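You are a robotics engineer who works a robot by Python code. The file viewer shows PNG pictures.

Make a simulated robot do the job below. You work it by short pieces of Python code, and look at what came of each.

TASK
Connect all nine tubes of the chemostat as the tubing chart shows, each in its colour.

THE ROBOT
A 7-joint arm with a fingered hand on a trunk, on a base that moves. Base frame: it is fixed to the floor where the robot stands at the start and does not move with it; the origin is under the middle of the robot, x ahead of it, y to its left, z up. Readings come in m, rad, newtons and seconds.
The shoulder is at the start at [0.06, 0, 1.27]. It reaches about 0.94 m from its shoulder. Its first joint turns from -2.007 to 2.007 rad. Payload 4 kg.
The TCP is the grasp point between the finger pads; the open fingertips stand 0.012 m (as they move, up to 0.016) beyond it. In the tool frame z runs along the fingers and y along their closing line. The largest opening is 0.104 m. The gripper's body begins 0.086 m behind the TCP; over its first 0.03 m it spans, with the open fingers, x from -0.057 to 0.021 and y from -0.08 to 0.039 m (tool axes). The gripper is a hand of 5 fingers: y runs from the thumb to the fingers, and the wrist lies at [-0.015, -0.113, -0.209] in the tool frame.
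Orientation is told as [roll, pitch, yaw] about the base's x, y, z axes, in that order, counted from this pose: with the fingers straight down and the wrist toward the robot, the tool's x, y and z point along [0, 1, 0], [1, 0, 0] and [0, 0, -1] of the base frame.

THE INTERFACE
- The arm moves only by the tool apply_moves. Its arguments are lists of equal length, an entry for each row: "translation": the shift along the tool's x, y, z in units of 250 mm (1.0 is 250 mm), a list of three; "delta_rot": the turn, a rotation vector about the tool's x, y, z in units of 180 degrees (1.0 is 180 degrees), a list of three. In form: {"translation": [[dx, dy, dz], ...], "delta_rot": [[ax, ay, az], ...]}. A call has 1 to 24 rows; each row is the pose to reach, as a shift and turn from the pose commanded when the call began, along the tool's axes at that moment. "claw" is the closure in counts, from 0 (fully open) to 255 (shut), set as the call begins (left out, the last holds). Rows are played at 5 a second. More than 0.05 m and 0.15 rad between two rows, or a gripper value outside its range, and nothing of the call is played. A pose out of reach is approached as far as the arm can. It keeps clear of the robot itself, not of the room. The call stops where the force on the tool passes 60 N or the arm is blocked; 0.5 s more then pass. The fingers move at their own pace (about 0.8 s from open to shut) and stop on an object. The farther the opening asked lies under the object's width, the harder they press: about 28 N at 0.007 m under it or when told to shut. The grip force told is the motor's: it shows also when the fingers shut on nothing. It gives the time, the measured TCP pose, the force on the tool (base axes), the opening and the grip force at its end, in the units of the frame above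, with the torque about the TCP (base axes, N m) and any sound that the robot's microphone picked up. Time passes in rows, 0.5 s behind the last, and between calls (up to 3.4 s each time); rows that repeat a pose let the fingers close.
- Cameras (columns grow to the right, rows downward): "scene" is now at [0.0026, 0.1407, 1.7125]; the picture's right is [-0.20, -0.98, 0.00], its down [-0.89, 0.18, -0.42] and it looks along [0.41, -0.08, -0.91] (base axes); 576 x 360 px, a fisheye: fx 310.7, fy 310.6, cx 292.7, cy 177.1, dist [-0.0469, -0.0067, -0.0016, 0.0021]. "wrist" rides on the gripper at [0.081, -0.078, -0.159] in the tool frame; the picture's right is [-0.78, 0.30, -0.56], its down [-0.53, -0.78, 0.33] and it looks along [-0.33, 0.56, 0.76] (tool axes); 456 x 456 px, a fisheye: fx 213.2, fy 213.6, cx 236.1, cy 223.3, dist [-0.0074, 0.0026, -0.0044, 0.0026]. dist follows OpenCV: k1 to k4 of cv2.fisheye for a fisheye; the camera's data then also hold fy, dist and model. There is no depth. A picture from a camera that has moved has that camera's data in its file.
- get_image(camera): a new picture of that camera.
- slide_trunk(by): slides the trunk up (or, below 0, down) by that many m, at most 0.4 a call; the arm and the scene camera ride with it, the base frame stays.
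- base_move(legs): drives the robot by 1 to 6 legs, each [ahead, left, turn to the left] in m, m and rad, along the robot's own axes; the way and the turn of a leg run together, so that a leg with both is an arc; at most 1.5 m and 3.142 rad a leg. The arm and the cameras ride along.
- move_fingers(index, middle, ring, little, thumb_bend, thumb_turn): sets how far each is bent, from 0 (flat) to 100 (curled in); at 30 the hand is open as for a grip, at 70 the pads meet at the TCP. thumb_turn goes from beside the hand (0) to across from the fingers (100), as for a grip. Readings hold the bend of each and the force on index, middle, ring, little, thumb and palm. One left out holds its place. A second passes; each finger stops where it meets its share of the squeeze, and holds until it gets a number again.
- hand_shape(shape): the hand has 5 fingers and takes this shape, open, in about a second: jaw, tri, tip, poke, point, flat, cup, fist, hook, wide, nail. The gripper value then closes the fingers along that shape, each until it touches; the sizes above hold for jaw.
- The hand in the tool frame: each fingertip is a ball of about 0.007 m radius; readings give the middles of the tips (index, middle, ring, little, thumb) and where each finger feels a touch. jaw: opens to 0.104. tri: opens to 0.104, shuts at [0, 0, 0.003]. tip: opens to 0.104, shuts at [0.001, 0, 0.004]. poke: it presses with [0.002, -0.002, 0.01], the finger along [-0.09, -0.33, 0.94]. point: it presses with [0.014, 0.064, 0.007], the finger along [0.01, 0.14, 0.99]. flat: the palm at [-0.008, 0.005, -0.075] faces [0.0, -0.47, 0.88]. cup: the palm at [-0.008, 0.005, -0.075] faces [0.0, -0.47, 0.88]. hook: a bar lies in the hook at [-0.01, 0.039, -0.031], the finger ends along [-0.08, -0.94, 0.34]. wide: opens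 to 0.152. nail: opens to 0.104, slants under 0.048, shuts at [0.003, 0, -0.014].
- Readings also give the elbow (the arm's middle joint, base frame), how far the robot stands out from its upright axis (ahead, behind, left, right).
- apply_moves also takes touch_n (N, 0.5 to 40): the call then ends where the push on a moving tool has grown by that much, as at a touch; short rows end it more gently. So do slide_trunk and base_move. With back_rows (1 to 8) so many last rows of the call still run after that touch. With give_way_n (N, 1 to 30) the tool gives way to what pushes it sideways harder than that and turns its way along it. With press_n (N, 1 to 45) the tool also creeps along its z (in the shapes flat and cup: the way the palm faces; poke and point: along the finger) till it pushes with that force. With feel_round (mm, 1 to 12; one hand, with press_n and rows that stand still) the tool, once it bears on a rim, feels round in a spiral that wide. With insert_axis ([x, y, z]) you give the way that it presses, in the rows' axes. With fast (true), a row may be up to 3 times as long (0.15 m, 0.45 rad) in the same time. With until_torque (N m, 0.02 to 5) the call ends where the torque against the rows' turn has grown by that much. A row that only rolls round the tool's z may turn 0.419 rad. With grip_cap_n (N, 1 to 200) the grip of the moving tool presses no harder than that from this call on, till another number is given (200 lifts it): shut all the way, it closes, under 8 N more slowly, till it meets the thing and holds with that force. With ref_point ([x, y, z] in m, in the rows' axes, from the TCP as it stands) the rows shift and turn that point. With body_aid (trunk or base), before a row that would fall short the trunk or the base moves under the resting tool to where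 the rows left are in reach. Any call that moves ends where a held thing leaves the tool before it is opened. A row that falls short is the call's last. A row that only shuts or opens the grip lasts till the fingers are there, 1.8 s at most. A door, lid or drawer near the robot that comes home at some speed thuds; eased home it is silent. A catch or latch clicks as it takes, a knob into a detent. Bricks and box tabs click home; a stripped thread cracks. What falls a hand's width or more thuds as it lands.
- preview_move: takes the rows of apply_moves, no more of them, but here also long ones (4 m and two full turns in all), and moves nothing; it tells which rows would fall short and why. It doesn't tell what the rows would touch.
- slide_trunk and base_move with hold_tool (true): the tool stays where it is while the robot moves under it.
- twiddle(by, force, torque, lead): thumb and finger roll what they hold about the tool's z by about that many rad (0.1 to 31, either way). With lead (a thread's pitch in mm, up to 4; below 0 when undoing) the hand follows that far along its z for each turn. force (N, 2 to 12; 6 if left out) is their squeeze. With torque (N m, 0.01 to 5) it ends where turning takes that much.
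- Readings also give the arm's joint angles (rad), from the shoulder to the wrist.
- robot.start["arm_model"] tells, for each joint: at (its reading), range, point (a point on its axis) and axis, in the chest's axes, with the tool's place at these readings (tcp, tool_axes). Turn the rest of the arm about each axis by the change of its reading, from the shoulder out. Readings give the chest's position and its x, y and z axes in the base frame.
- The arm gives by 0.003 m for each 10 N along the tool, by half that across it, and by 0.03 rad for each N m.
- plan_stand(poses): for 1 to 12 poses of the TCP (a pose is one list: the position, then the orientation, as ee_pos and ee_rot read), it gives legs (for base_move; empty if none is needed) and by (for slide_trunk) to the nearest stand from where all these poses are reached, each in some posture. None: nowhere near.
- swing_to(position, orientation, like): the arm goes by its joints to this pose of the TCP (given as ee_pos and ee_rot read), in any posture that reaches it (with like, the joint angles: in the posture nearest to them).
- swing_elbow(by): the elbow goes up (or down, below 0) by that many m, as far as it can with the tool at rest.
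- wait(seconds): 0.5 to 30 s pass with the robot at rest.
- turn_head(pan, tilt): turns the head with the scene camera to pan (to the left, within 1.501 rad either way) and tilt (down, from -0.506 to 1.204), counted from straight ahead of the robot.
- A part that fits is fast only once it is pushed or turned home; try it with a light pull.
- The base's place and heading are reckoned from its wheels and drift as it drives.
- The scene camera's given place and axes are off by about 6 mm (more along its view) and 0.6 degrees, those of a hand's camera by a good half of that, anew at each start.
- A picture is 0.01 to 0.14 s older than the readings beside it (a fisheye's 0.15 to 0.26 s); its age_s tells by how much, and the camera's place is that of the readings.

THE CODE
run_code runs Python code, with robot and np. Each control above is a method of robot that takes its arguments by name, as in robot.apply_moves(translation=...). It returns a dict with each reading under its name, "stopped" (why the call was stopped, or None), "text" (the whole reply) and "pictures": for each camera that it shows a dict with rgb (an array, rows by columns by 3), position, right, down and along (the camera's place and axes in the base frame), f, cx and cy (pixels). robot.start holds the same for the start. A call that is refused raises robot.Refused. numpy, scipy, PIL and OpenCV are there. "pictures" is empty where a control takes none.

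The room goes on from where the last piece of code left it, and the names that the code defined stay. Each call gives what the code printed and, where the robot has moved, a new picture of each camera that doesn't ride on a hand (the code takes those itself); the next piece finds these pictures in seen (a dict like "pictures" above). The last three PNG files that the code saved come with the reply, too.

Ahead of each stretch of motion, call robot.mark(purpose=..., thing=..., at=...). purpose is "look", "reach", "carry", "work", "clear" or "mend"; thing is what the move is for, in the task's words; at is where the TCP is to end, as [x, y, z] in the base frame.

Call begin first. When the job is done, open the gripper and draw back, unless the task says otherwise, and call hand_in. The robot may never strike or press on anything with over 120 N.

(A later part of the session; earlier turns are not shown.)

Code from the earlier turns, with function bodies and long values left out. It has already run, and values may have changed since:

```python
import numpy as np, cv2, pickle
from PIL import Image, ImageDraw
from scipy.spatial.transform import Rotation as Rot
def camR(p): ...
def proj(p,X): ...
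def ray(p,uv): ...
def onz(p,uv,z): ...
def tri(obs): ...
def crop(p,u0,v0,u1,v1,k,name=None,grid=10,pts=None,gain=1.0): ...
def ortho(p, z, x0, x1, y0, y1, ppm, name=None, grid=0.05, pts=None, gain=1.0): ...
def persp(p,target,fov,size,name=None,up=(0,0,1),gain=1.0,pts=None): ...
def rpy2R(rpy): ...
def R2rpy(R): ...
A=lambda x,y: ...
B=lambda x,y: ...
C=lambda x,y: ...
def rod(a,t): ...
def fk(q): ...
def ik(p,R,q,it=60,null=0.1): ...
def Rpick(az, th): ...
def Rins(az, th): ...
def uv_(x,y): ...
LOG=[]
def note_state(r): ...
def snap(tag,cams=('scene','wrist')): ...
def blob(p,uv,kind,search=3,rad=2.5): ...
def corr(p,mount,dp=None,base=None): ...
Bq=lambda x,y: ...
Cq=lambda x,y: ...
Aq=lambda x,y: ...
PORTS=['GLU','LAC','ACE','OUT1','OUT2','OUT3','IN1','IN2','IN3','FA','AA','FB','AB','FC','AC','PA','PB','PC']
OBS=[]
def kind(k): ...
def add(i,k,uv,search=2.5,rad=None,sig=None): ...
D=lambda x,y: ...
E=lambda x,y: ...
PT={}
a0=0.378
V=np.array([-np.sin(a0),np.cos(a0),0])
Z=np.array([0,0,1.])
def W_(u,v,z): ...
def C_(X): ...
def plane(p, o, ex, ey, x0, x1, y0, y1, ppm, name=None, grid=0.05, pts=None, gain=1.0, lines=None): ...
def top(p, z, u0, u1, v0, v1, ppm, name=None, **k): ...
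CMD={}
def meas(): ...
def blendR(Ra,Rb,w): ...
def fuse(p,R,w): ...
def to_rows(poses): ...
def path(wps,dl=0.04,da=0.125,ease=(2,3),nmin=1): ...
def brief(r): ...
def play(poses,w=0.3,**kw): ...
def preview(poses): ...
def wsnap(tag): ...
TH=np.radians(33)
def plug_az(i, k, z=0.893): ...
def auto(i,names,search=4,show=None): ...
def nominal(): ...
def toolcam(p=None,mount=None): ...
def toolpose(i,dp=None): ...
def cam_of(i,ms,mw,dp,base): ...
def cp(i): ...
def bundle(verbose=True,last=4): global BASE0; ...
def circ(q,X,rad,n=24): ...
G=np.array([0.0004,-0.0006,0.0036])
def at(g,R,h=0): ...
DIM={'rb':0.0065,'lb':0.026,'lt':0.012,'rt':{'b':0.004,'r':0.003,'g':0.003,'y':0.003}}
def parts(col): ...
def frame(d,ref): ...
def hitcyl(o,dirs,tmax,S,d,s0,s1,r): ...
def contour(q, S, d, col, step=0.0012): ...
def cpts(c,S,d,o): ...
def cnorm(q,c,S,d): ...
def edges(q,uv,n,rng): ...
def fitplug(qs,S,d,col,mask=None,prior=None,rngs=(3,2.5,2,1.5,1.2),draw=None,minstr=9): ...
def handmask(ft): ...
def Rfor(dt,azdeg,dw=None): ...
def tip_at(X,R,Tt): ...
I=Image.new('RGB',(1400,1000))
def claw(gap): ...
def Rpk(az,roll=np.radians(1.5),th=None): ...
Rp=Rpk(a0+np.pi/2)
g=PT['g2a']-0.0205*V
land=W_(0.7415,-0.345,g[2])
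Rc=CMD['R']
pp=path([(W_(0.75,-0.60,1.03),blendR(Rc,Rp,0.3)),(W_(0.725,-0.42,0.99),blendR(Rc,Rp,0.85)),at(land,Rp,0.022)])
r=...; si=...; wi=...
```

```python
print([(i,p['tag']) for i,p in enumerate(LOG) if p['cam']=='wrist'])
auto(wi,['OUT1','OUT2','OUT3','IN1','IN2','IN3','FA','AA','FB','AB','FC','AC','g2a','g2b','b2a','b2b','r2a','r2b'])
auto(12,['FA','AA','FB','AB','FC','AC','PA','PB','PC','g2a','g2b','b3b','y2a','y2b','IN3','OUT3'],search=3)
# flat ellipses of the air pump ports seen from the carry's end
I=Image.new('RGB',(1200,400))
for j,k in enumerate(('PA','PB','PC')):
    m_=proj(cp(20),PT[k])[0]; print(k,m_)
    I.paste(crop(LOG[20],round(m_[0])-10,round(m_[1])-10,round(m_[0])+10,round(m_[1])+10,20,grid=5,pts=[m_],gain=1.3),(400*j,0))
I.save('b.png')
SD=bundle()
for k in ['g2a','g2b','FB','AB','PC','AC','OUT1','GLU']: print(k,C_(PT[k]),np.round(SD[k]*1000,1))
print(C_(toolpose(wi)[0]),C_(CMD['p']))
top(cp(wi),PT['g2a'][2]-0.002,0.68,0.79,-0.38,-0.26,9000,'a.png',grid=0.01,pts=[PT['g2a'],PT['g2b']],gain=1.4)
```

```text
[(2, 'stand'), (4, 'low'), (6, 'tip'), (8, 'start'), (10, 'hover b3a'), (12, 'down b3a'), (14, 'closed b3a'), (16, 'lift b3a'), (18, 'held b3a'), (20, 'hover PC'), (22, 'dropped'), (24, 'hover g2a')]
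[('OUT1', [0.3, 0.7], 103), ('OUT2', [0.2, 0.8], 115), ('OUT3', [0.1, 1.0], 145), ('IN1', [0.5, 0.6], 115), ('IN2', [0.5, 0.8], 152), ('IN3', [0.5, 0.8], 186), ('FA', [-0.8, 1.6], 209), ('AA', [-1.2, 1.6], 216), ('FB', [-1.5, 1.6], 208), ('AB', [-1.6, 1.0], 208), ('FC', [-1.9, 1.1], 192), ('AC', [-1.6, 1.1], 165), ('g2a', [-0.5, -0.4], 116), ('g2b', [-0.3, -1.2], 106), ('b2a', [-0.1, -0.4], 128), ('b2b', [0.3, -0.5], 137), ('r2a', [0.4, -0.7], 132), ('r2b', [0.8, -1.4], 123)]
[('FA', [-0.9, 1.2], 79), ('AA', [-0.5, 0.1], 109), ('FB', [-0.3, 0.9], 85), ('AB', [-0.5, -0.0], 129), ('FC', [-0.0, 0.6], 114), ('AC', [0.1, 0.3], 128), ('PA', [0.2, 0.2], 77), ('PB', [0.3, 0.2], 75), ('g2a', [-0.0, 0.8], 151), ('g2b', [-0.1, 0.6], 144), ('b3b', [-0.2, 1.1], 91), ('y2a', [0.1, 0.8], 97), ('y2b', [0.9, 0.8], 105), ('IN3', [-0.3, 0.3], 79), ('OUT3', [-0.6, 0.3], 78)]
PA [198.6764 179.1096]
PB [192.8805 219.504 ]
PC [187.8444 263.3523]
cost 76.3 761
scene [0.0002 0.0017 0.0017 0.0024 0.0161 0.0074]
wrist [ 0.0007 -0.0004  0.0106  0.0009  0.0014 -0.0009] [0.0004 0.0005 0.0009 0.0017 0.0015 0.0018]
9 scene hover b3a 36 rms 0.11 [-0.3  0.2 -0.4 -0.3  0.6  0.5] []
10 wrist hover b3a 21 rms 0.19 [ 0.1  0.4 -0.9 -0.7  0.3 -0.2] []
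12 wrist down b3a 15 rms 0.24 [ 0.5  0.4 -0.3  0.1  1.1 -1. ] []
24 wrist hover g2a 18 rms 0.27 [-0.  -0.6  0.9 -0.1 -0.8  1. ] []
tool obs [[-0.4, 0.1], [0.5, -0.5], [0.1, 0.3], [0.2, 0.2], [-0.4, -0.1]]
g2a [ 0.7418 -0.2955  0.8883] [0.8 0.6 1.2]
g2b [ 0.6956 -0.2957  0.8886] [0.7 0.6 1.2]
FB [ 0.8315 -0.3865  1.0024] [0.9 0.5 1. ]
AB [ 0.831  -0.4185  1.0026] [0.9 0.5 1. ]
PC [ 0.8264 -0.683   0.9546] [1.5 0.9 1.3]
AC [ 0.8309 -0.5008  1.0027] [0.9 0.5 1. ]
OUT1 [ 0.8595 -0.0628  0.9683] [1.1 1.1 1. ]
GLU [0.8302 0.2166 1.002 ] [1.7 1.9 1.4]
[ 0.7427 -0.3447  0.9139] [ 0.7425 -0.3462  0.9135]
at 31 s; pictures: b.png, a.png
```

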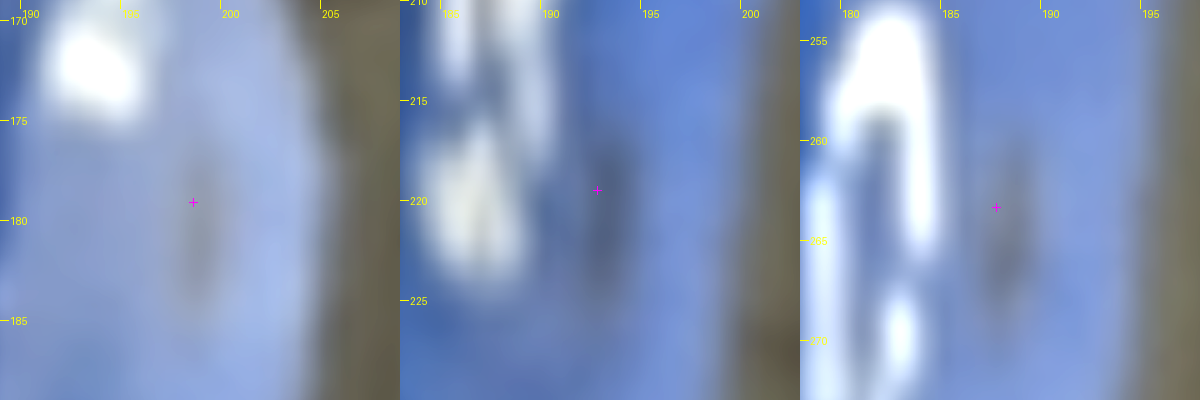

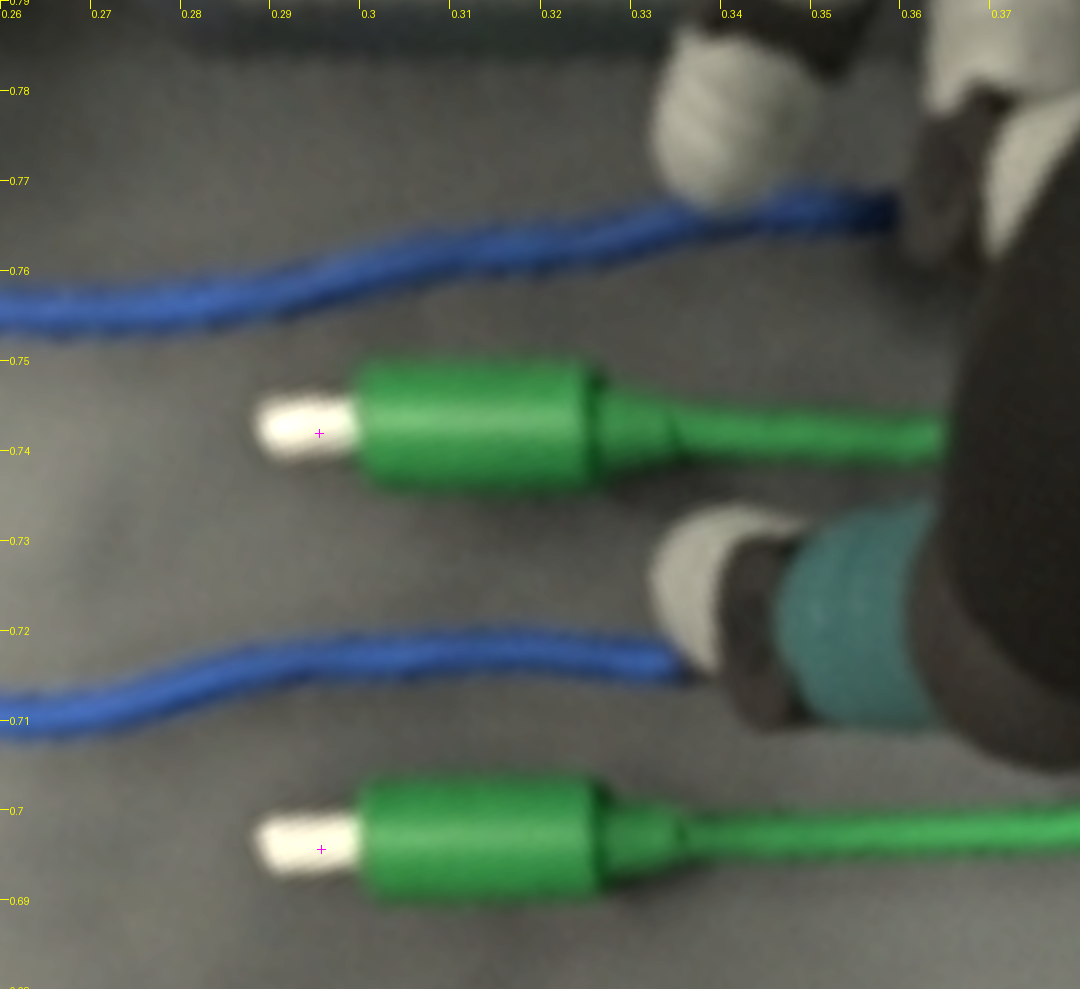

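```python
for k,uv in (('PA',(198.9,180.4)),('PB',(193.3,220.8)),('PC',(188.4,264.8))): OBS.append((20,k,np.array(uv),0.4))
I=Image.new('RGB',(1400,770))
for j,i in enumerate((12,14)):
    ft=np.array(LOG[i]['st']['fingertips']); ft[:,0]=0.003
    I.paste(plane(toolcam(LOG[i]),np.array([0.003,0,0]),np.array([0,1.,0]),np.array([0,0,-1.]),-0.07,0.07,-0.024,0.13,5000,grid=0.01,pts=ft[[0,4]],gain=1.8),(700*j,0))
I.save('a.png')
q=cp(24); 
print('rack edge',[C_(onz(q,E(x,y),0.9185))[0] for x,y in ((478,521),(615,569))])
for nm,ob in {'rack FL top':[(cp(3),Cq(112,347)),(cp(4),Aq(409,452)),(cp(10),E(398,404)),(cp(24),E(477,520))]}.items():
    X,e=tri(ob); print(nm,C_(X),e)
```

```text
rack edge [array([ 0.7907, -0.2766,  0.9185]), array([ 0.7866, -0.3342,  0.9185])]
rack FL top [ 0.7903 -0.277   0.9194] [array([0.09, 0.08]), array([ 0.05, -0.57]), array([-0.21,  0.35]), array([0.42, 0.16])]
at 31 s; pictures: a.png
```

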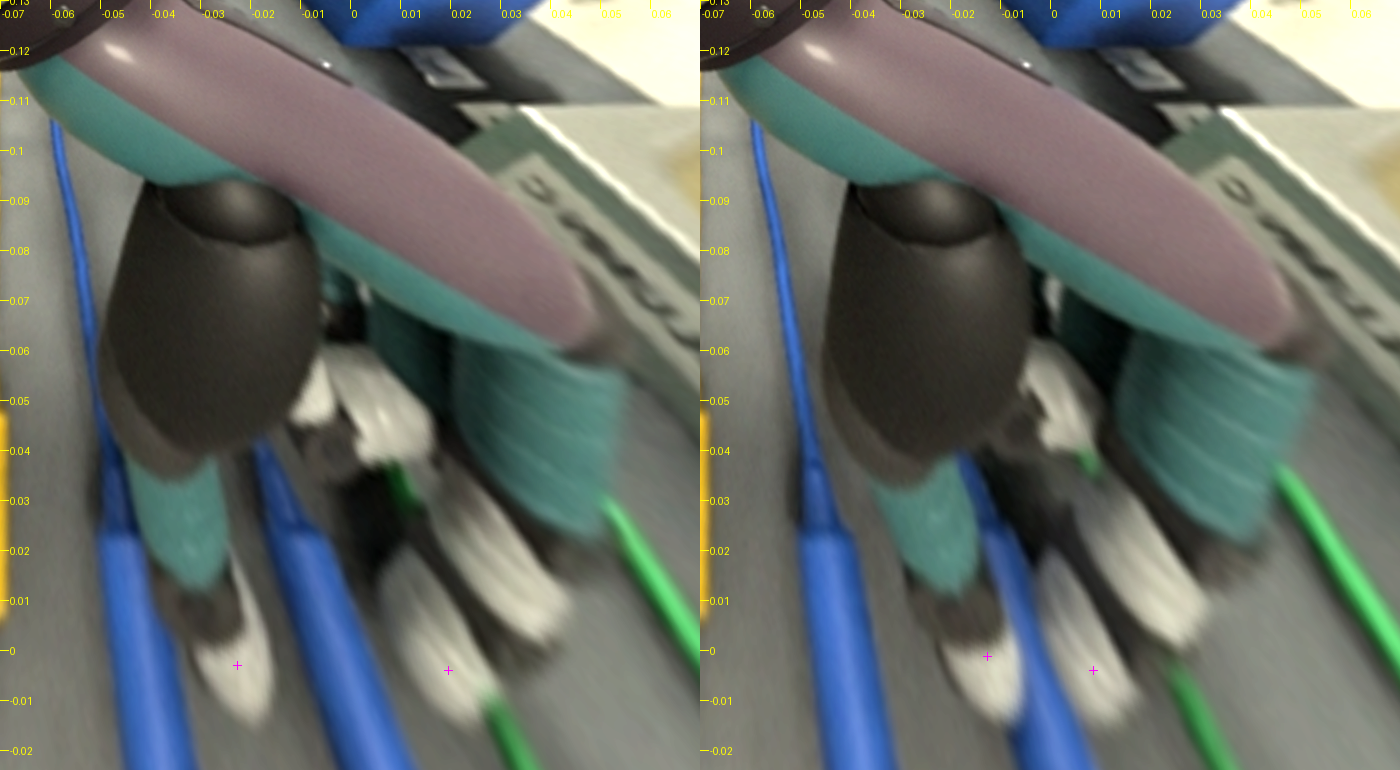

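```python
p_,R_=toolpose(wi); fuse(p_,R_,0.7)
Rp=Rpk(a0+np.pi/2+0.0)
ZP=0.8900
land=W_(0.7415,-0.3435,ZP)
hs=[0.017,0.012,0.008,0.005,0.003,0.002,0.001,0.0,-0.001,-0.002]
r=play([at(land,Rp,h) for h in hs],touch_n=2.0,claw=claw(0.012))
p,R=meas(); print('pinch centre',C_(p+R@G),r['fingertips'])
si,wi=wsnap('down g2a')
crop(LOG[wi],160,200,290,320,8,'a.png',gain=1.5)
```

```text
t 33.9 uvz [ 0.7426 -0.3462  0.8923] F(uvz) [-0.   0.4  0.2] w 0.0119 g 0.1 ff [0.1, 0.0, 0.1, 0.1, 0.0, 0.0] q [ 1.01  1.03  0.86  1.94  1.04  0.06 -1.41] stop stopped in row 10: the force on the tool changed by as much as was asked; the commanded pose now lies on the row's line, as far along as the tool got ["stopped in row 10: the force on the tool changed by as much as was asked; the commanded pose now lies on the row's line, as far along as the tool got"]
pinch centre [ 0.7419 -0.3439  0.8895] [[0.0007, 0.0127, 0.0047], [-0.009, -0.0043, -0.0472], [-0.0244, -0.0065, -0.0544], [-0.037, -0.0079, -0.062], [0.0004, -0.0141, 0.003]]
at 34 s; pictures: scene, a.png
```

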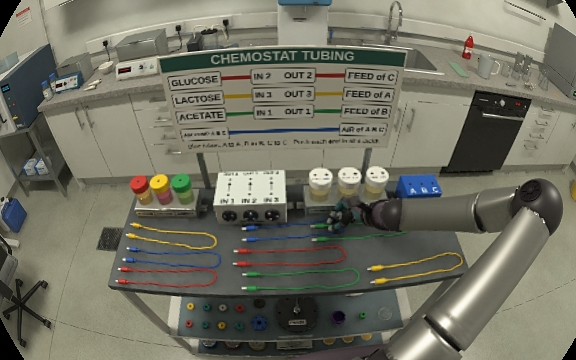

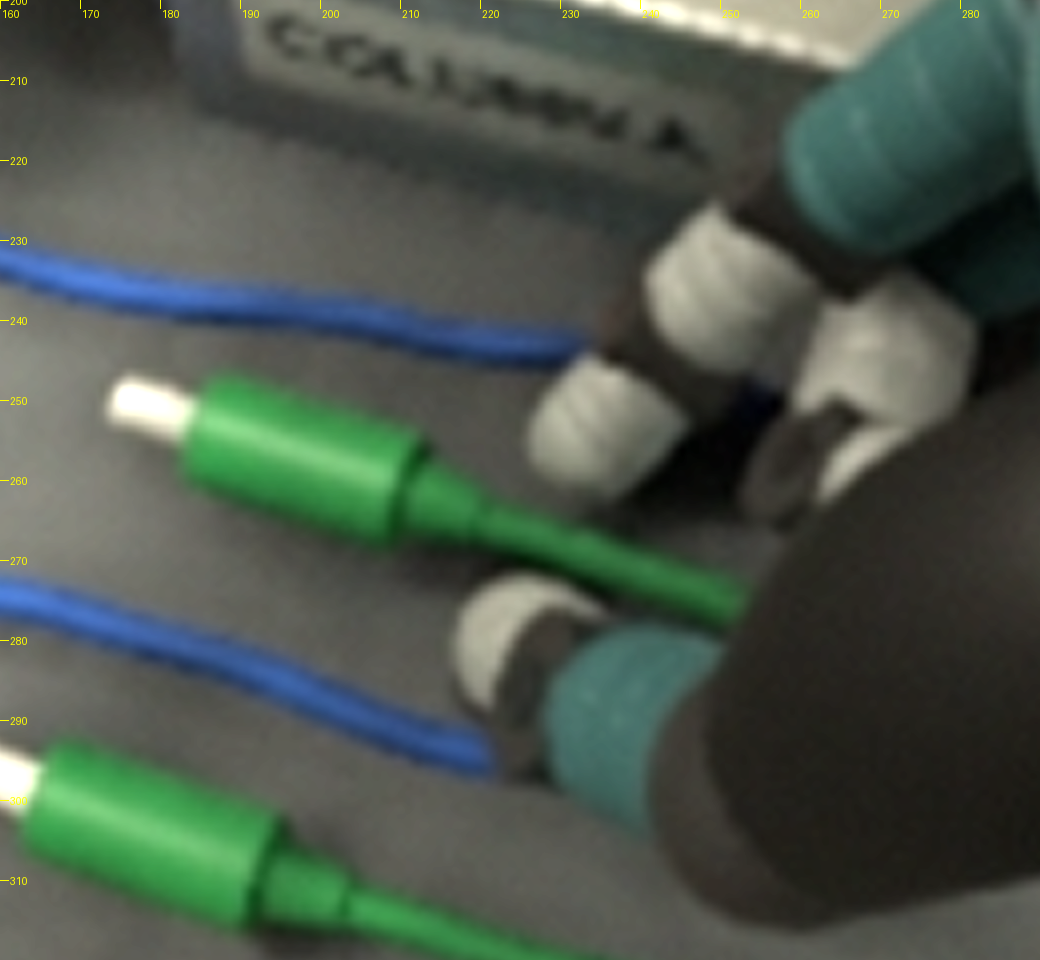

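```python
p_,R_=toolpose(wi); fuse(p_,R_,0.5)
c0=CMD['p']+CMD['R']@G; zt=c0[2]; print(C_(c0))
g=PT['g2a']-0.0205*V; g[2]=zt
rows=[at(c0+(g-c0)*f+h*Z,Rp) for f,h in ((0.0,0.0006),(0.15,0.0008),(0.45,0.0008),(0.75,0.0008),(0.95,0.0004),(1.0,-0.0003))]
r=play(rows,claw=claw(0.019))
si,wi=wsnap('slid g2a')
crop(LOG[wi],180,220,280,320,7,'a.png',gain=1.5); print(r['fingertips'])
```

```text
[ 0.7417 -0.3438  0.8893]
t 35.4 uvz [ 0.7421 -0.3191  0.893 ] F(uvz) [-0.8 -0.4  1.2] w 0.0189 g 0.1 ff [0.8, 0.2, 0.0, 0.0, 0.0, 0.1] q [ 1.    1.08  0.94  1.96  1.02 -0.05 -1.4 ] stop None ['touch: [[-0.0045, 0.0174, 0.0111], -, -, -, -]']
   err mm [-0.4 -0.8  1.2] mrad [-2.9 -3.5  2.1]
[[-0.0001, 0.0161, 0.0038], [-0.009, -0.0043, -0.0472], [-0.0244, -0.0065, -0.0544], [-0.037, -0.0079, -0.062], [0.0, -0.0174, 0.0034]]
at 35 s; pictures: scene, a.png
```

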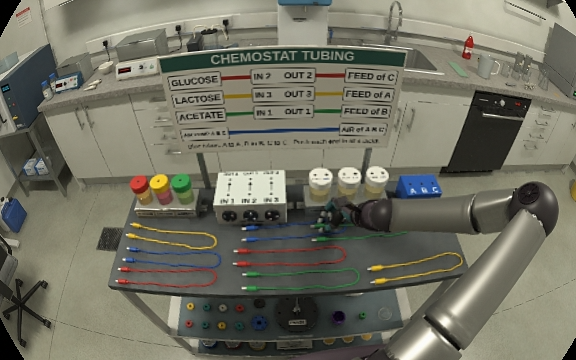

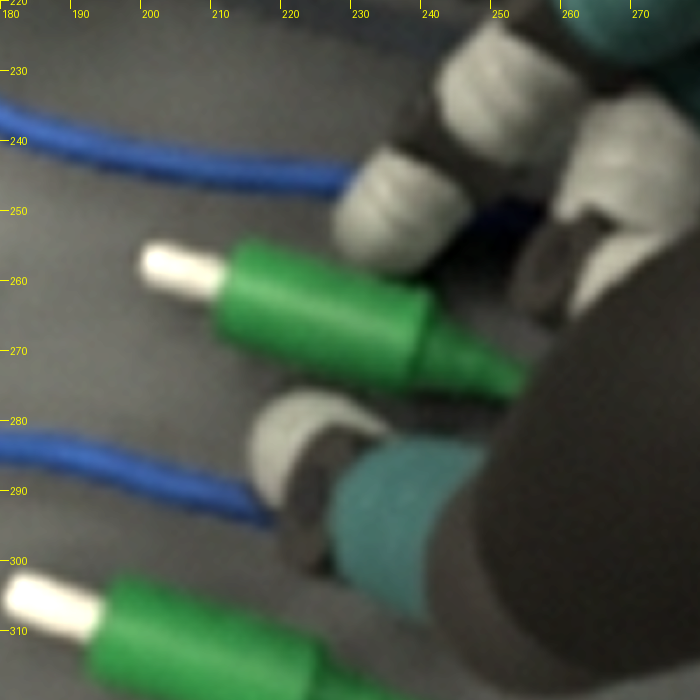

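```python
r=play([(CMD['p']-0.0004*Z,CMD['R'])]*3,claw=255,grip_cap_n=7); print(r['fingertips'],r['bend'])
s1,w1_=wsnap('closed g2a')
robot.mark(purpose='carry',thing='green tube end to FEED of column B',at=(PT['FB']+0.017*Z).tolist())
r=play(path([(CMD['p']+0.016*Z,CMD['R'])],dl=0.008,ease=(1,1))); print(r['fingertips'],r['bend'])
s2,w2_=wsnap('lift g2a')
r=note_state(robot.wait(seconds=2.0)); brief(r); print(r['fingertips'],r['bend'])
s3,w3_=wsnap('held g2a')
I=Image.new('RGB',(1440,480))
for j,i in enumerate((w1_,w2_,w3_)): I.paste(crop(LOG[i],190,230,270,310,6,gain=1.5),(480*j,0))
I.save('a.png')
for i in (w1_,w2_,w3_): print(blob(LOG[i],(206,262),'white',6,7))
```

```text
t 36.9 uvz [ 0.7438 -0.319   0.892 ] F(uvz) [ 0.4 -0.8  0.3] w 0.0105 g 3.2 ff [2.7, 0.0, 0.0, 0.0, 3.5, 0.0] q [ 1.    1.08  0.94  1.96  1.02 -0.05 -1.4 ] stop None ['mean force: [-0.03, -0.17, 0.98]', 'touch: [[0.0, 0.0058, 0.0051], -, -, -, [-0.0017, -0.0101, 0.0057]]']
   err mm [ 1.4 -0.5  0.2] mrad [-3.1  0.3  0.5]
[[0.0015, 0.0117, 0.0039], [-0.0088, -0.0027, -0.0535], [-0.0243, -0.007, -0.0611], [-0.0355, -0.007, -0.0671], [-0.0003, -0.0138, 0.0033]] [67.0, 97.0, 99.0, 100.0, 65.0, 100.0]
t 38.4 uvz [ 0.7449 -0.3191  0.9071] F(uvz) [-0.1 -0.3  0.2] w 0.0108 g 2.8 ff [2.2, 0.1, 0.0, 0.0, 2.3, 0.0] q [ 0.97  1.    0.9   1.96  1.05  0.   -1.37] stop None ['touch: [[0.0001, 0.0056, 0.0063], -, -, -, [-0.0013, -0.008, 0.0059]]']
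   err mm [ 2.1 -0.4 -0.7] mrad [-2.2  0.2  0.3]
[[0.0015, 0.0117, 0.0039], [-0.0094, -0.0035, -0.0536], [-0.024, -0.0062, -0.0612], [-0.0355, -0.007, -0.0671], [-0.0003, -0.0138, 0.0033]] [67.0, 97.0, 99.0, 100.0, 65.0, 100.0]
t 40.4 uvz [ 0.7452 -0.3193  0.9071] F(uvz) [ 0.5  0.9 -0.2] w 0.0108 g 2.7 ff [2.1, 0.0, 0.0, 0.0, 2.0, 0.0] q [ 0.97  1.    0.9   1.96  1.05  0.   -1.37] stop None ['mean force: [-0.03, -0.14, -0.01]', 'touch: [[0.0, 0.0057, 0.0064], -, -, -, [-0.0011, -0.0075, 0.0048]]']
[[0.0015, 0.0117, 0.0039], [-0.0094, -0.0035, -0.0536], [-0.024, -0.0062, -0.0612], [-0.0355, -0.007, -0.0671], [-0.0003, -0.0138, 0.0033]] [67.0, 97.0, 99.0, 100.0, 65.0, 100.0]
(array([204.9984, 260.7991]), np.float64(108.0))
(array([204.6761, 261.327 ]), np.float64(103.0))
(array([205.3218, 260.9411]), np.float64(105.0))
at 40 s; pictures: scene, a.png
```

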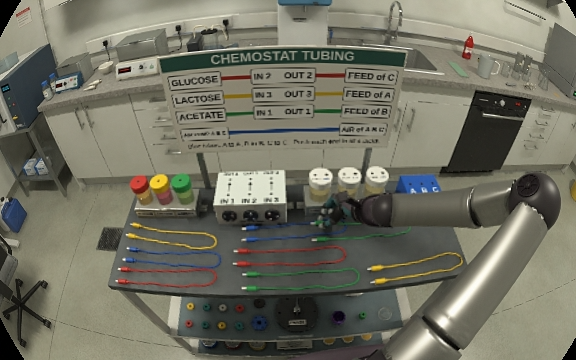

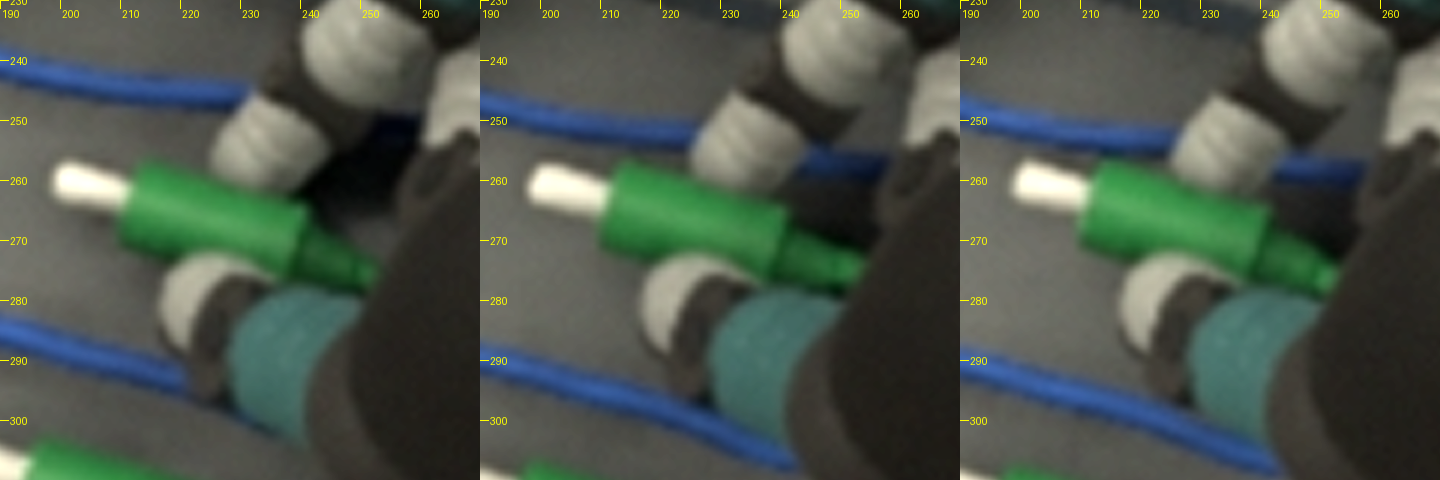

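```python
r=play([(CMD['p'],CMD['R'])]*3,grip_cap_n=12); print(r['fingertips'],r['bend'])
s1,w1_=wsnap('firm g2a')
r=note_state(robot.wait(seconds=2.0)); brief(r); print(r['fingertips'],r['bend'])
s2,w2_=wsnap('firm2 g2a')
I=Image.new('RGB',(1440,480))
for j,i in enumerate((w3_,w1_,w2_)): I.paste(crop(LOG[i],190,230,270,310,6,gain=1.5),(480*j,0))
I.save('a.png')
for i in (w3_,w1_,w2_): print(blob(LOG[i],(206,262),'white',6,7))
```

```text
t 41.1 uvz [ 0.7451 -0.3193  0.9071] F(uvz) [-0.4  0.5 -0.2] w 0.0077 g 5.5 ff [4.1, 0.0, 0.0, 0.0, 4.2, 0.0] q [ 0.97  1.    0.9   1.96  1.05  0.   -1.37] stop None ['mean force: [-0.06, 0.04, 0.18]', 'touch: [[0.0, 0.005, 0.0063], -, -, -, [-0.0003, -0.0081, 0.0051]]']
   err mm [ 1.7 -0.6 -0.5] mrad [-1.5  0.2  0.2]
[[0.0011, 0.0106, 0.0032], [-0.0087, -0.0033, -0.0563], [-0.0247, -0.0048, -0.0636], [-0.0373, -0.0063, -0.0695], [0.0007, -0.0138, 0.0035]] [66.0, 100.0, 100.0, 100.0, 66.0, 100.0]
t 43.1 uvz [ 0.7451 -0.3193  0.9071] F(uvz) [0.6 0.1 0. ] w 0.0076 g 5.3 ff [4.3, 0.0, 0.1, 0.0, 4.3, 0.0] q [ 0.97  1.    0.9   1.96  1.05  0.   -1.37] stop None ['mean force: [0.25, -0.05, -0.09]', 'touch: [[-0.0008, 0.0044, 0.0061], -, -, -, [-0.0006, -0.008, 0.0045]]']
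[[0.0011, 0.0106, 0.0032], [-0.0087, -0.0033, -0.0563], [-0.0249, -0.0041, -0.0645], [-0.0373, -0.0063, -0.0695], [0.0007, -0.0138, 0.0035]] [66.0, 100.0, 100.0, 100.0, 66.0, 100.0]
(array([205.3218, 260.9411]), np.float64(105.0))
(array([205.3754, 260.2569]), np.float64(112.0))
(array([204.8963, 261.0749]), np.float64(105.0))
at 43 s; pictures: scene, a.png
```

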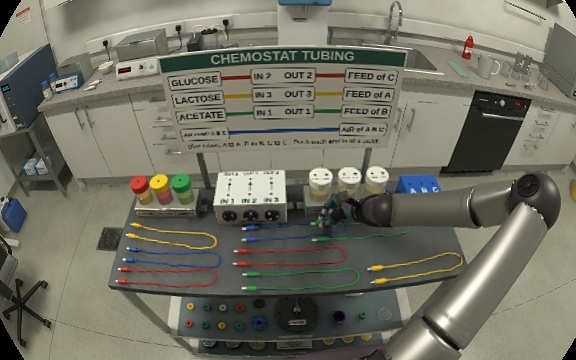

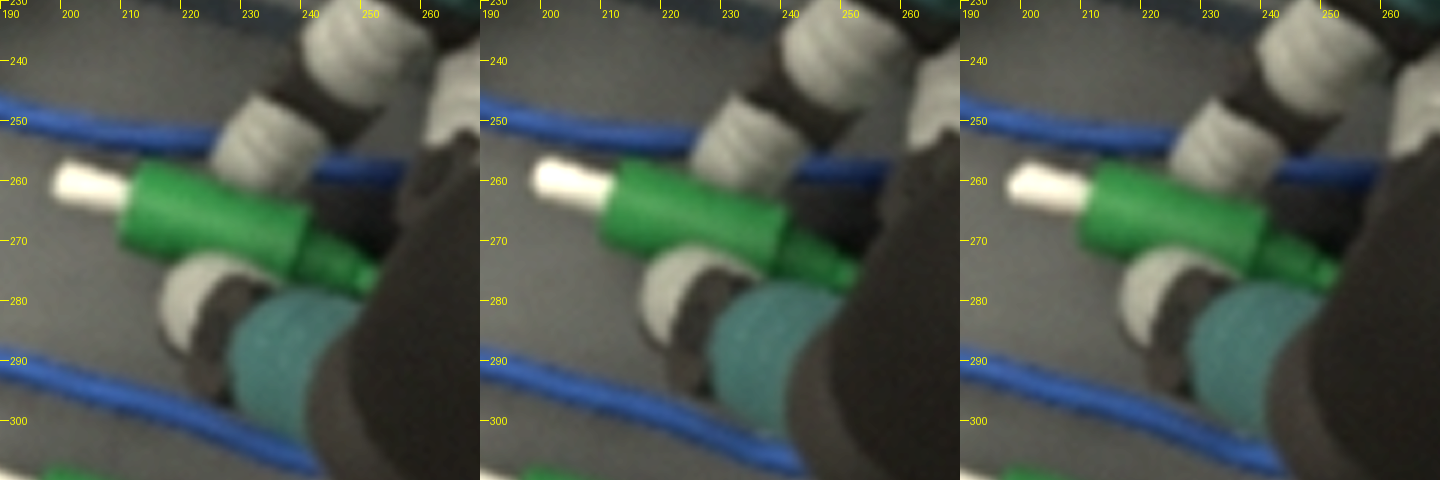

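```python
DIM['rb']=0.0066; DIM['rt']={'b':0.0041,'r':0.003,'g':0.003,'y':0.003}
D0=np.array([np.cos(TH),0,np.sin(TH)]); NO=np.array([-np.sin(TH),0,np.cos(TH)])
def inhand(i,col,S0=None,d0=None,draw='a.png',sth=0.05,off=0.0024):
    ft=np.array(LOG[i]['st']['fingertips']); mid=(ft[0]+ft[4])/2+[0,0.0005,0]
    P0=mid+off*NO
    d0=D0 if d0 is None else d0
    if S0 is None: S0=P0+0.0145*d0
    def prior(S,d):
        e=(S-P0)-((S-P0)@d)*d
        return np.array([e[1]/0.0007,e@NO/0.0008,(d@NO-d0@NO)/sth])*0.7
    S,d,sd,c=fitplug([toolcam(LOG[i])],S0,d0,col,mask=handmask(ft),prior=prior,draw=draw)
    print('S',S,'d',d,'tilt %.1f yaw %.1f'%(np.degrees(np.arctan2(d[2],d[0])),np.degrees(np.arcsin(d[1]))),'out %.1f mm'%((S-P0)@d*1000),'off %.1f'%(((S-mid)-((S-mid)@d)*d)@NO*1000),'cost %.2f'%c)
    return S,d
for i in (w3_,w1_,w2_): St,dt=inhand(i,'g')
p_,R_=toolpose(30); print('from the table:',LOG[30]['tag'],(PT['g2a']-0.006*V-p_)@R_,V@R_)
def carry_path(port,St,dt,az,h=0.010,via=None,back=0.035,up=0.02):
    Tt=St+0.012*dt; Ri=Rfor(dt,az); goal=tip_at(PT[port]+h*Z,Ri,Tt); Rc=CMD['R']
    e=Ri[:,2].copy(); e[2]=0; e/=np.linalg.norm(e)
    wps=[(W_(*w[:3]),blendR(Rc,Ri,w[3])) for w in via]
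    return path(wps+[(goal[0]+up*Z-back*e,blendR(Rc,Ri,0.93)),goal],ease=(2,3))
pp=carry_path('FB',St,dt,-25,via=[(0.725,-0.33,0.975,0.25),(0.735,-0.35,1.04,0.6)])
r=preview(pp)
```

```text
S [ 0.0116 -0.0018  0.015 ] d [ 0.8277 -0.0018  0.5611] tilt 34.1 yaw -0.1 out 15.5 mm off 3.3 cost 0.61
S [ 0.0123 -0.0018  0.0139] d [0.8483 0.0089 0.5295] tilt 32.0 yaw 0.5 out 15.3 mm off 2.9 cost 0.38
S [ 0.0125 -0.0024  0.0142] d [ 0.8544 -0.0146  0.5194] tilt 31.3 yaw -0.8 out 15.6 mm off 3.3 cost 0.43
from the table: closed g2a [ 0.0128 -0.0014  0.0123] [0.8406 0.0022 0.5417]
18 rows; every row is in reach
fingertips at the last pose, as now bent (base frame): [[0.913, -0.04, 1.039], [0.865, -0.051, 1.079], [0.867, -0.052, 1.097], [0.869, -0.054, 1.109], [0.91, -0.063, 1.039]]
at 43 s; pictures: scene, a.png
```

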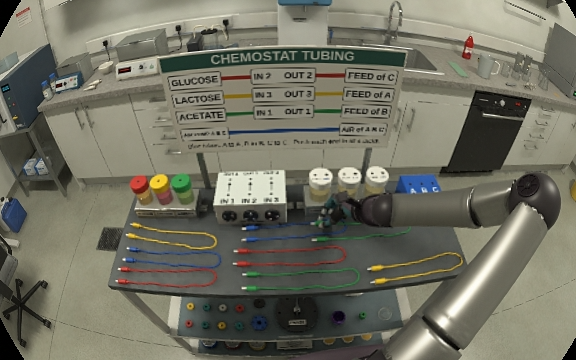

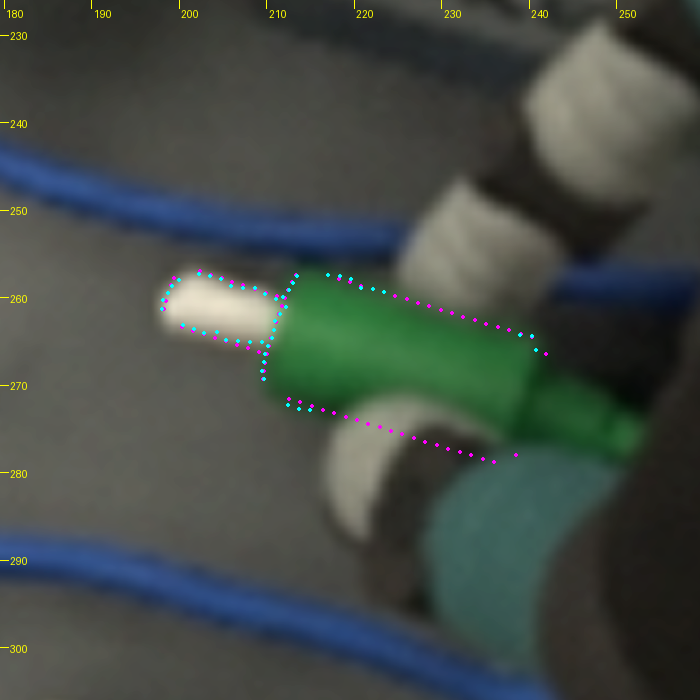

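```python
open('/workdir/runs/start0/c.py','w').write('''
HS=[('itip',0.001,0.011,0.004,.008),('idip',0.002,0.02,-0.011,.009),('ipip',0.004,0.029,-0.03,.01),('iprox',0.006,0.03,-0.05,.0105),('imcp',0.008,0.03,-0.07,.012),
('ttip',0,-0.014,0.003,.009),('tip_',0,-0.02,-0.015,.009),('tprox',0,-0.025,-0.031,.0095),('tmcp',0,-0.03,-0.048,.013),('tmeta',0,-0.03,-0.068,.017),('tbase',0,-0.027,-0.09,.014),
('mpip',-0.01,0.018,-0.026,.01),('mdip',-0.01,-0.003,-0.036,.009),('rpip',-0.028,0.016,-0.032,.01),('rdip',-0.027,-0.006,-0.042,.009),('lpip',-0.043,0.012,-0.045,.009),('ldip',-0.04,-0.005,-0.052,.008),
('mmcp',-0.01,0.03,-0.07,.012),('rmcp',-0.03,0.028,-0.072,.012),('lmcp',-0.046,0.022,-0.078,.012),
('fl1',-0.015,-0.065,-0.145,.04),('fl2',-0.015,-0.09,-0.18,.045),('wrist',-0.015,-0.113,-0.209,.055),('cam',0.085,-0.084,-0.168,.025),('camarm',0.045,-0.087,-0.172,.014)]
HS+=[('palm',x,0.02-0.065*t,-0.08-0.04*t,.018) for x in(0.006,-0.02,-0.04) for t in(0,0.5,1)]
HN=[h[0] for h in HS]; HP=np.array([h[1:4] for h in HS]); HR=np.array([h[4] for h in HS])
ZT=0.8817
BOX={'table':(0.538,0.9,-0.737,0.293,0.85,ZT),'pump':(0.761,0.888,-0.223,-0.023,ZT,0.9685),'vrack':(0.788,0.872,-0.528,-0.277,ZT,0.9195),'brack':(0.788,0.87,0.038,0.257,ZT,0.92),'air':(0.788,0.865,-0.707,-0.579,ZT,0.9546),'chart':(0.893,0.91,-0.53,0.09,1.04,1.35)}
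CYL={'vA':(0.831,-0.3205,0.032,1.0025),'vB':(0.831,-0.4025,0.032,1.0025),'vC':(0.831,-0.485,0.032,1.0025),'bG':(0.83,0.2166,0.029,1.002),'bL':(0.83,0.1466,0.029,1.002),'bA':(0.83,0.0766,0.029,1.002),'post1':(0.9,-0.468,0.012,1.05),'post2':(0.9,0.025,0.012,1.05)}
DONE=[]
def clearance(poses,St=None,dt=None,skip=(),n=4,extra=0.0):
    P=HP.copy(); rr=HR.copy(); nm=list(HN)
    P[:3,1]+=extra*np.array([1,.9,.6]); P[5:9,1]-=extra*np.array([1,.85,.7,.5])
    if St is not None:
        P=np.vstack([P,St+0.009*dt,St-0.006*dt]); rr=np.r_[rr,0.004,0.0075]; nm+=['plugtip','plug']
    out={}
    cyl=dict(CYL)
    for k in DONE: c=C_(PT[k]); cyl['plug '+k]=(c[0],c[1],0.0068,c[2]+0.034)
    for j,(p,R) in enumerate(poses):
        X=C_(p+P@R.T)
        for k,b in BOX.items():
            lo=np.array(b[0::2]); hi=np.array(b[1::2]); d=np.linalg.norm(np.maximum(np.maximum(lo-X,X-hi),0),axis=1)-rr
            i=np.argmin(d)
            if k not in out or d[i]<out[k][0]: out[k]=(d[i],nm[i],j)
        for k,(u,v,r,z) in cyl.items():
            d=np.hypot(np.maximum(np.hypot(X[:,0]-u,X[:,1]-v)-r,0),np.maximum(X[:,2]-z,0))-rr
            i=np.argmin(d)
            if k not in out or d[i]<out[k][0]: out[k]=(d[i],nm[i],j)
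    o=sorted([(v[0],k,v[1],v[2]) for k,v in out.items() if k not in skip])
    print('clearance:',['%s/%s row%d %.0fmm'%(k,h,j,d*1000) for d,k,h,j in o[:n]]); return o[0][0]
''')
exec(open('/workdir/runs/start0/c.py').read())
St=np.array([0.0123,-0.002,0.0139]); dt=np.array([0.845,-0.003,0.535]); dt/=np.linalg.norm(dt)
pp=carry_path('FB',St,dt,-20,via=[(0.722,-0.33,0.975,0.25),(0.735,-0.35,1.04,0.6)])
cl=clearance(pp,St,dt,n=6); r=preview(pp)
if 'every row is in reach' in r['text'] and cl>0.004:
    r=play(pp); print(r['fingertips'])
    si,wi=wsnap('hover FB')
    crop(LOG[wi],0,0,456,456,2.6,'a.png',grid=20,pts=proj(cp(wi),[PT[k] for k in PORTS]))
    crop(LOG[wi],170,215,270,315,10,'b.png',grid=10,pts=proj(cp(wi),[PT[k] for k in PORTS]),gain=1.1)
    crop(LOG[si],290,120,430,260,7,'c.png',grid=10,pts=proj(cp(si),[PT[k] for k in PORTS]))
```

```text
clearance: ['vB/plugtip row17 9mm', 'vrack/ipip row0 18mm', 'table/plug row0 19mm', 'vA/ipip row0 20mm', 'chart/itip row17 51mm', 'vC/ttip row17 59mm']
18 rows; every row is in reach
fingertips at the last pose, as now bent (base frame): [[0.912, -0.041, 1.039], [0.866, -0.055, 1.08], [0.869, -0.056, 1.097], [0.871, -0.058, 1.11], [0.912, -0.064, 1.039]]
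t 46.1 uvz [ 0.7405 -0.352   1.0442] F(uvz) [ 0.5 -0.5  0. ] w 0.0 g 4.3 ff [0.0, 0.0, 0.0, 0.0, 0.1, 0.1] q [ 1.24  0.63  1.29  2.17  0.5  -0.13 -1.77] stop stopped in row 13: the held thing left the tool; the commanded pose is now the measured one ['heard: thud', 'stopped in row 13: the held thing left the tool; the commanded pose is now the measured one']
[[0.0012, 0.0053, 0.0035], [-0.0088, -0.0042, -0.0482], [-0.0255, -0.0077, -0.0563], [-0.036, -0.0088, -0.0618], [0.0002, -0.008, 0.0027]]
at 46 s; pictures: scene, a.png, b.png, c.png
```

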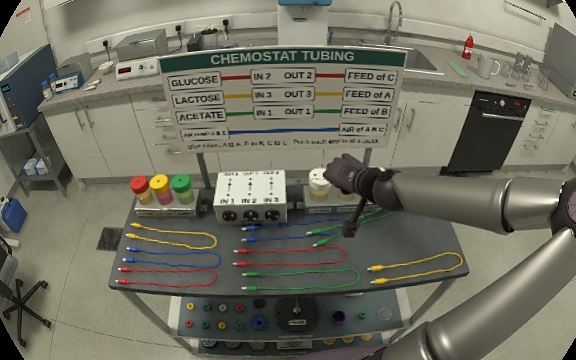

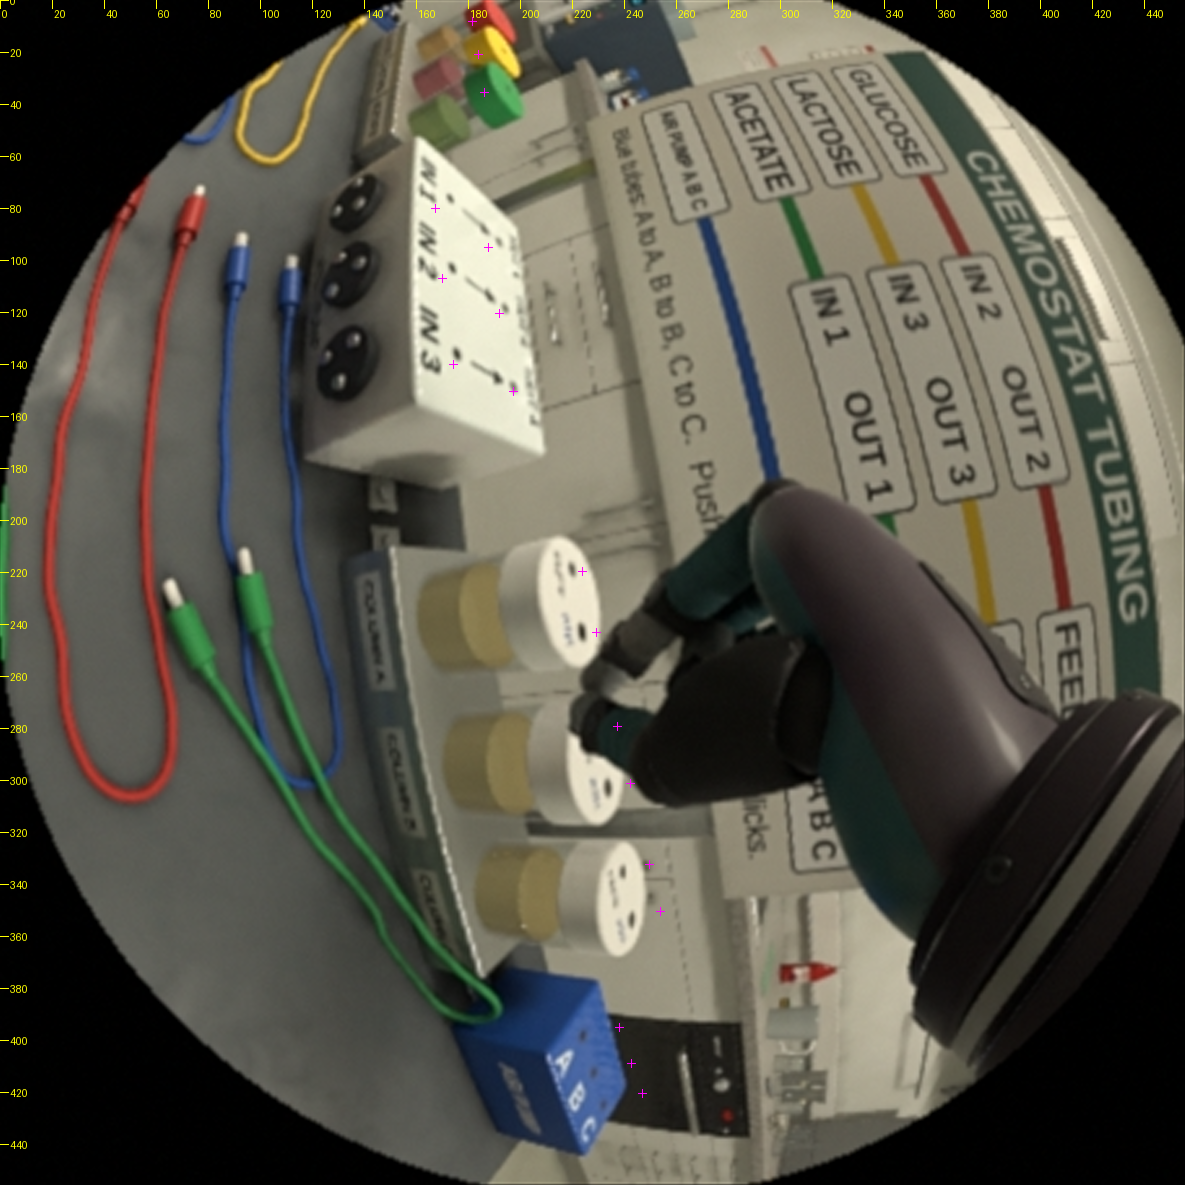

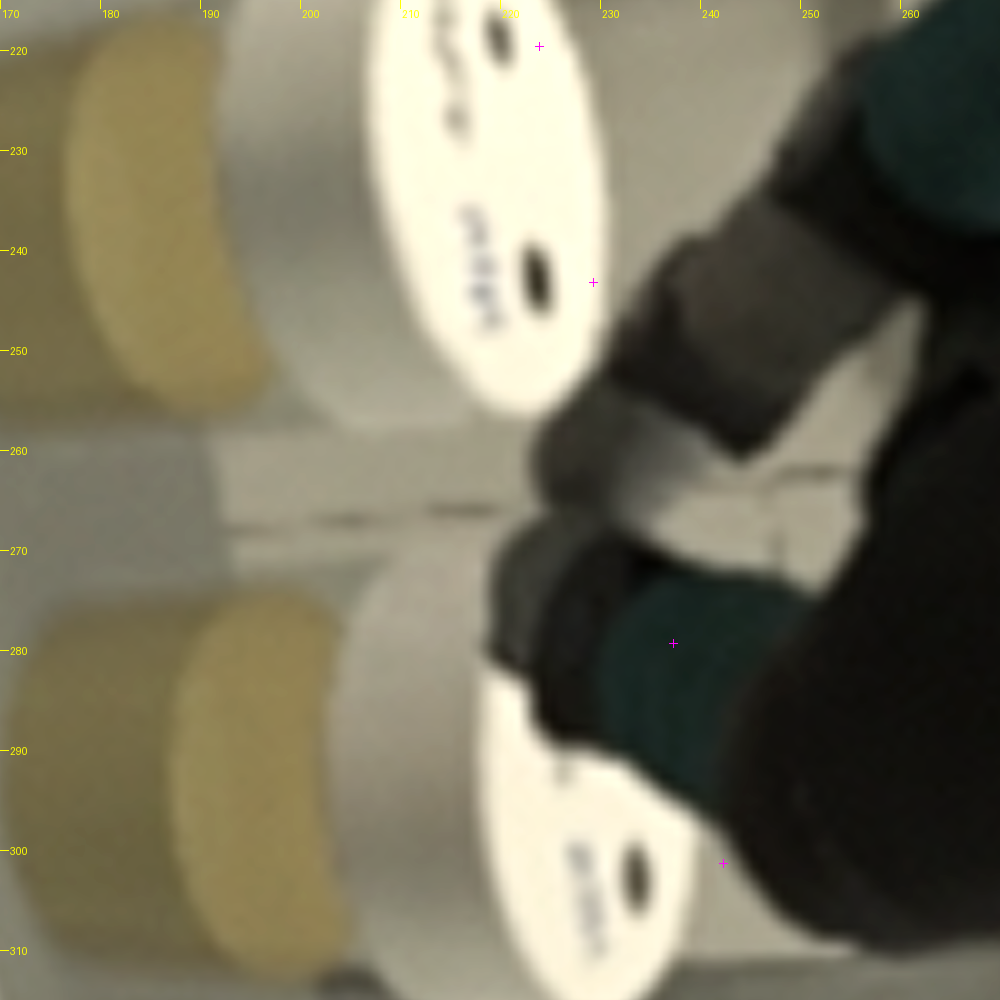

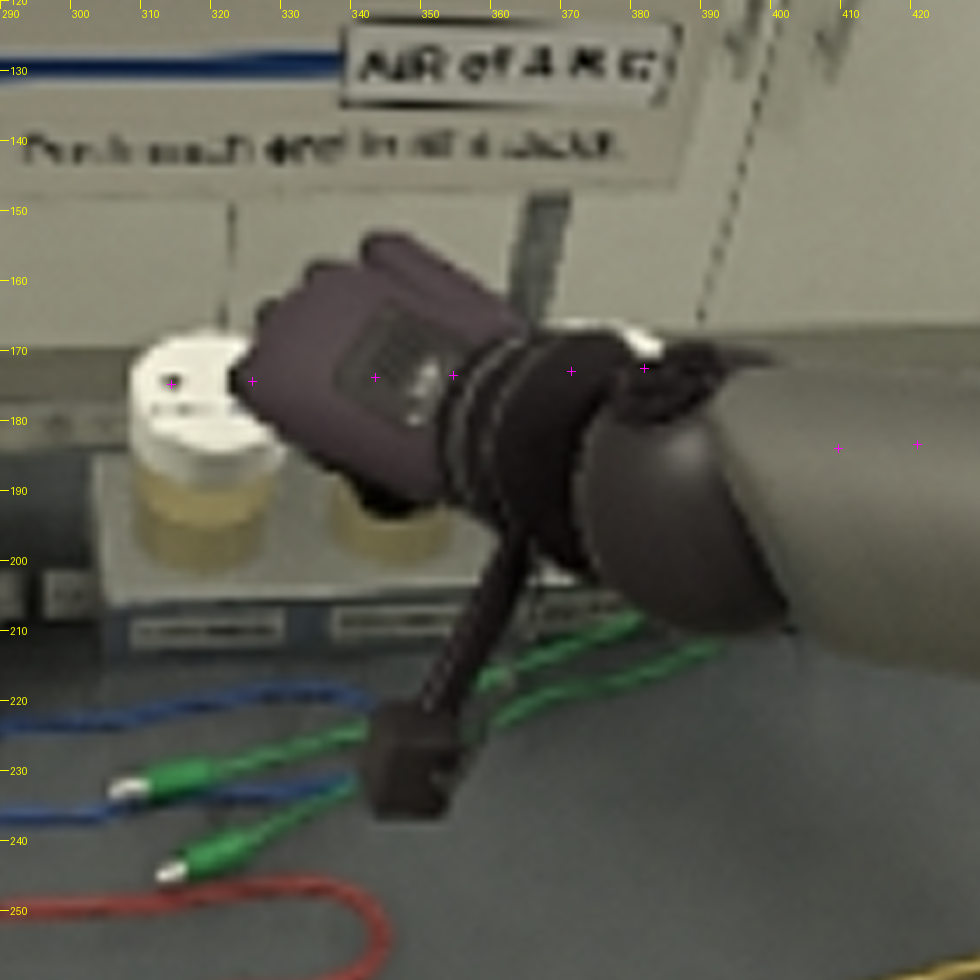

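```python
print(r['text'])
si,wi=wsnap('after g2a')
crop(LOG[wi],0,150,280,456,4.4,'a.png',grid=20,gain=1.2)
top(cp(wi),0.886,0.6,0.86,-0.70,-0.2,2700,'b.png',grid=0.02,gain=1.2)
top(cp(si),0.886,0.6,0.86,-0.70,-0.2,2700,'c.png',grid=0.02,gain=1.2)
```

```text
time: 46.1
ee_pos: [0.8181, -0.0539, 1.0442]
ee_rot: [-0.483, -0.225, 1.208]
contact_force: [0.7, -0.3, 0.0]
torque: [-0.03, 0.01, 0.0]
width: 0.0
grasp_force: 4.3
shape: tip
bend: [68.0, 93.0, 95.0, 96.0, 70.0, 100.0]
finger forces: [0.0, 0.0, 0.0, 0.0, 0.1, 0.1]
fingertips: [[0.0012, 0.0053, 0.0035], [-0.0088, -0.0042, -0.0482], [-0.0255, -0.0077, -0.0563], [-0.036, -0.0088, -0.0618], [0.0002, -0.008, 0.0027]]
joint angles: [1.243, 0.63, 1.286, 2.166, 0.503, -0.131, -1.766]
elbow: [0.5063, -0.3895, 1.4093]
joints allow a turn about the tool's z of: [5.934, -3.316]
trunk travel left (down, up): [-0.712, 0.278]
robot x, y, heading: [0.3192, -0.2571, 0.392]
stands out: [0.572, 0.276, 0.276, 0.276]
chest position: [0.3164, -0.2562, 1.1325]
chest axes: [[0.9243, 0.3817, -0.0009], [-0.3817, 0.9243, -0.0002], [0.0007, 0.0005, 1.0]]
head pan, tilt: [-0.052, 0.782]
heard: thud
stopped in row 13: the held thing left the tool; the commanded pose is now the measured one
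at 46 s; pictures: a.png, b.png, c.png
```

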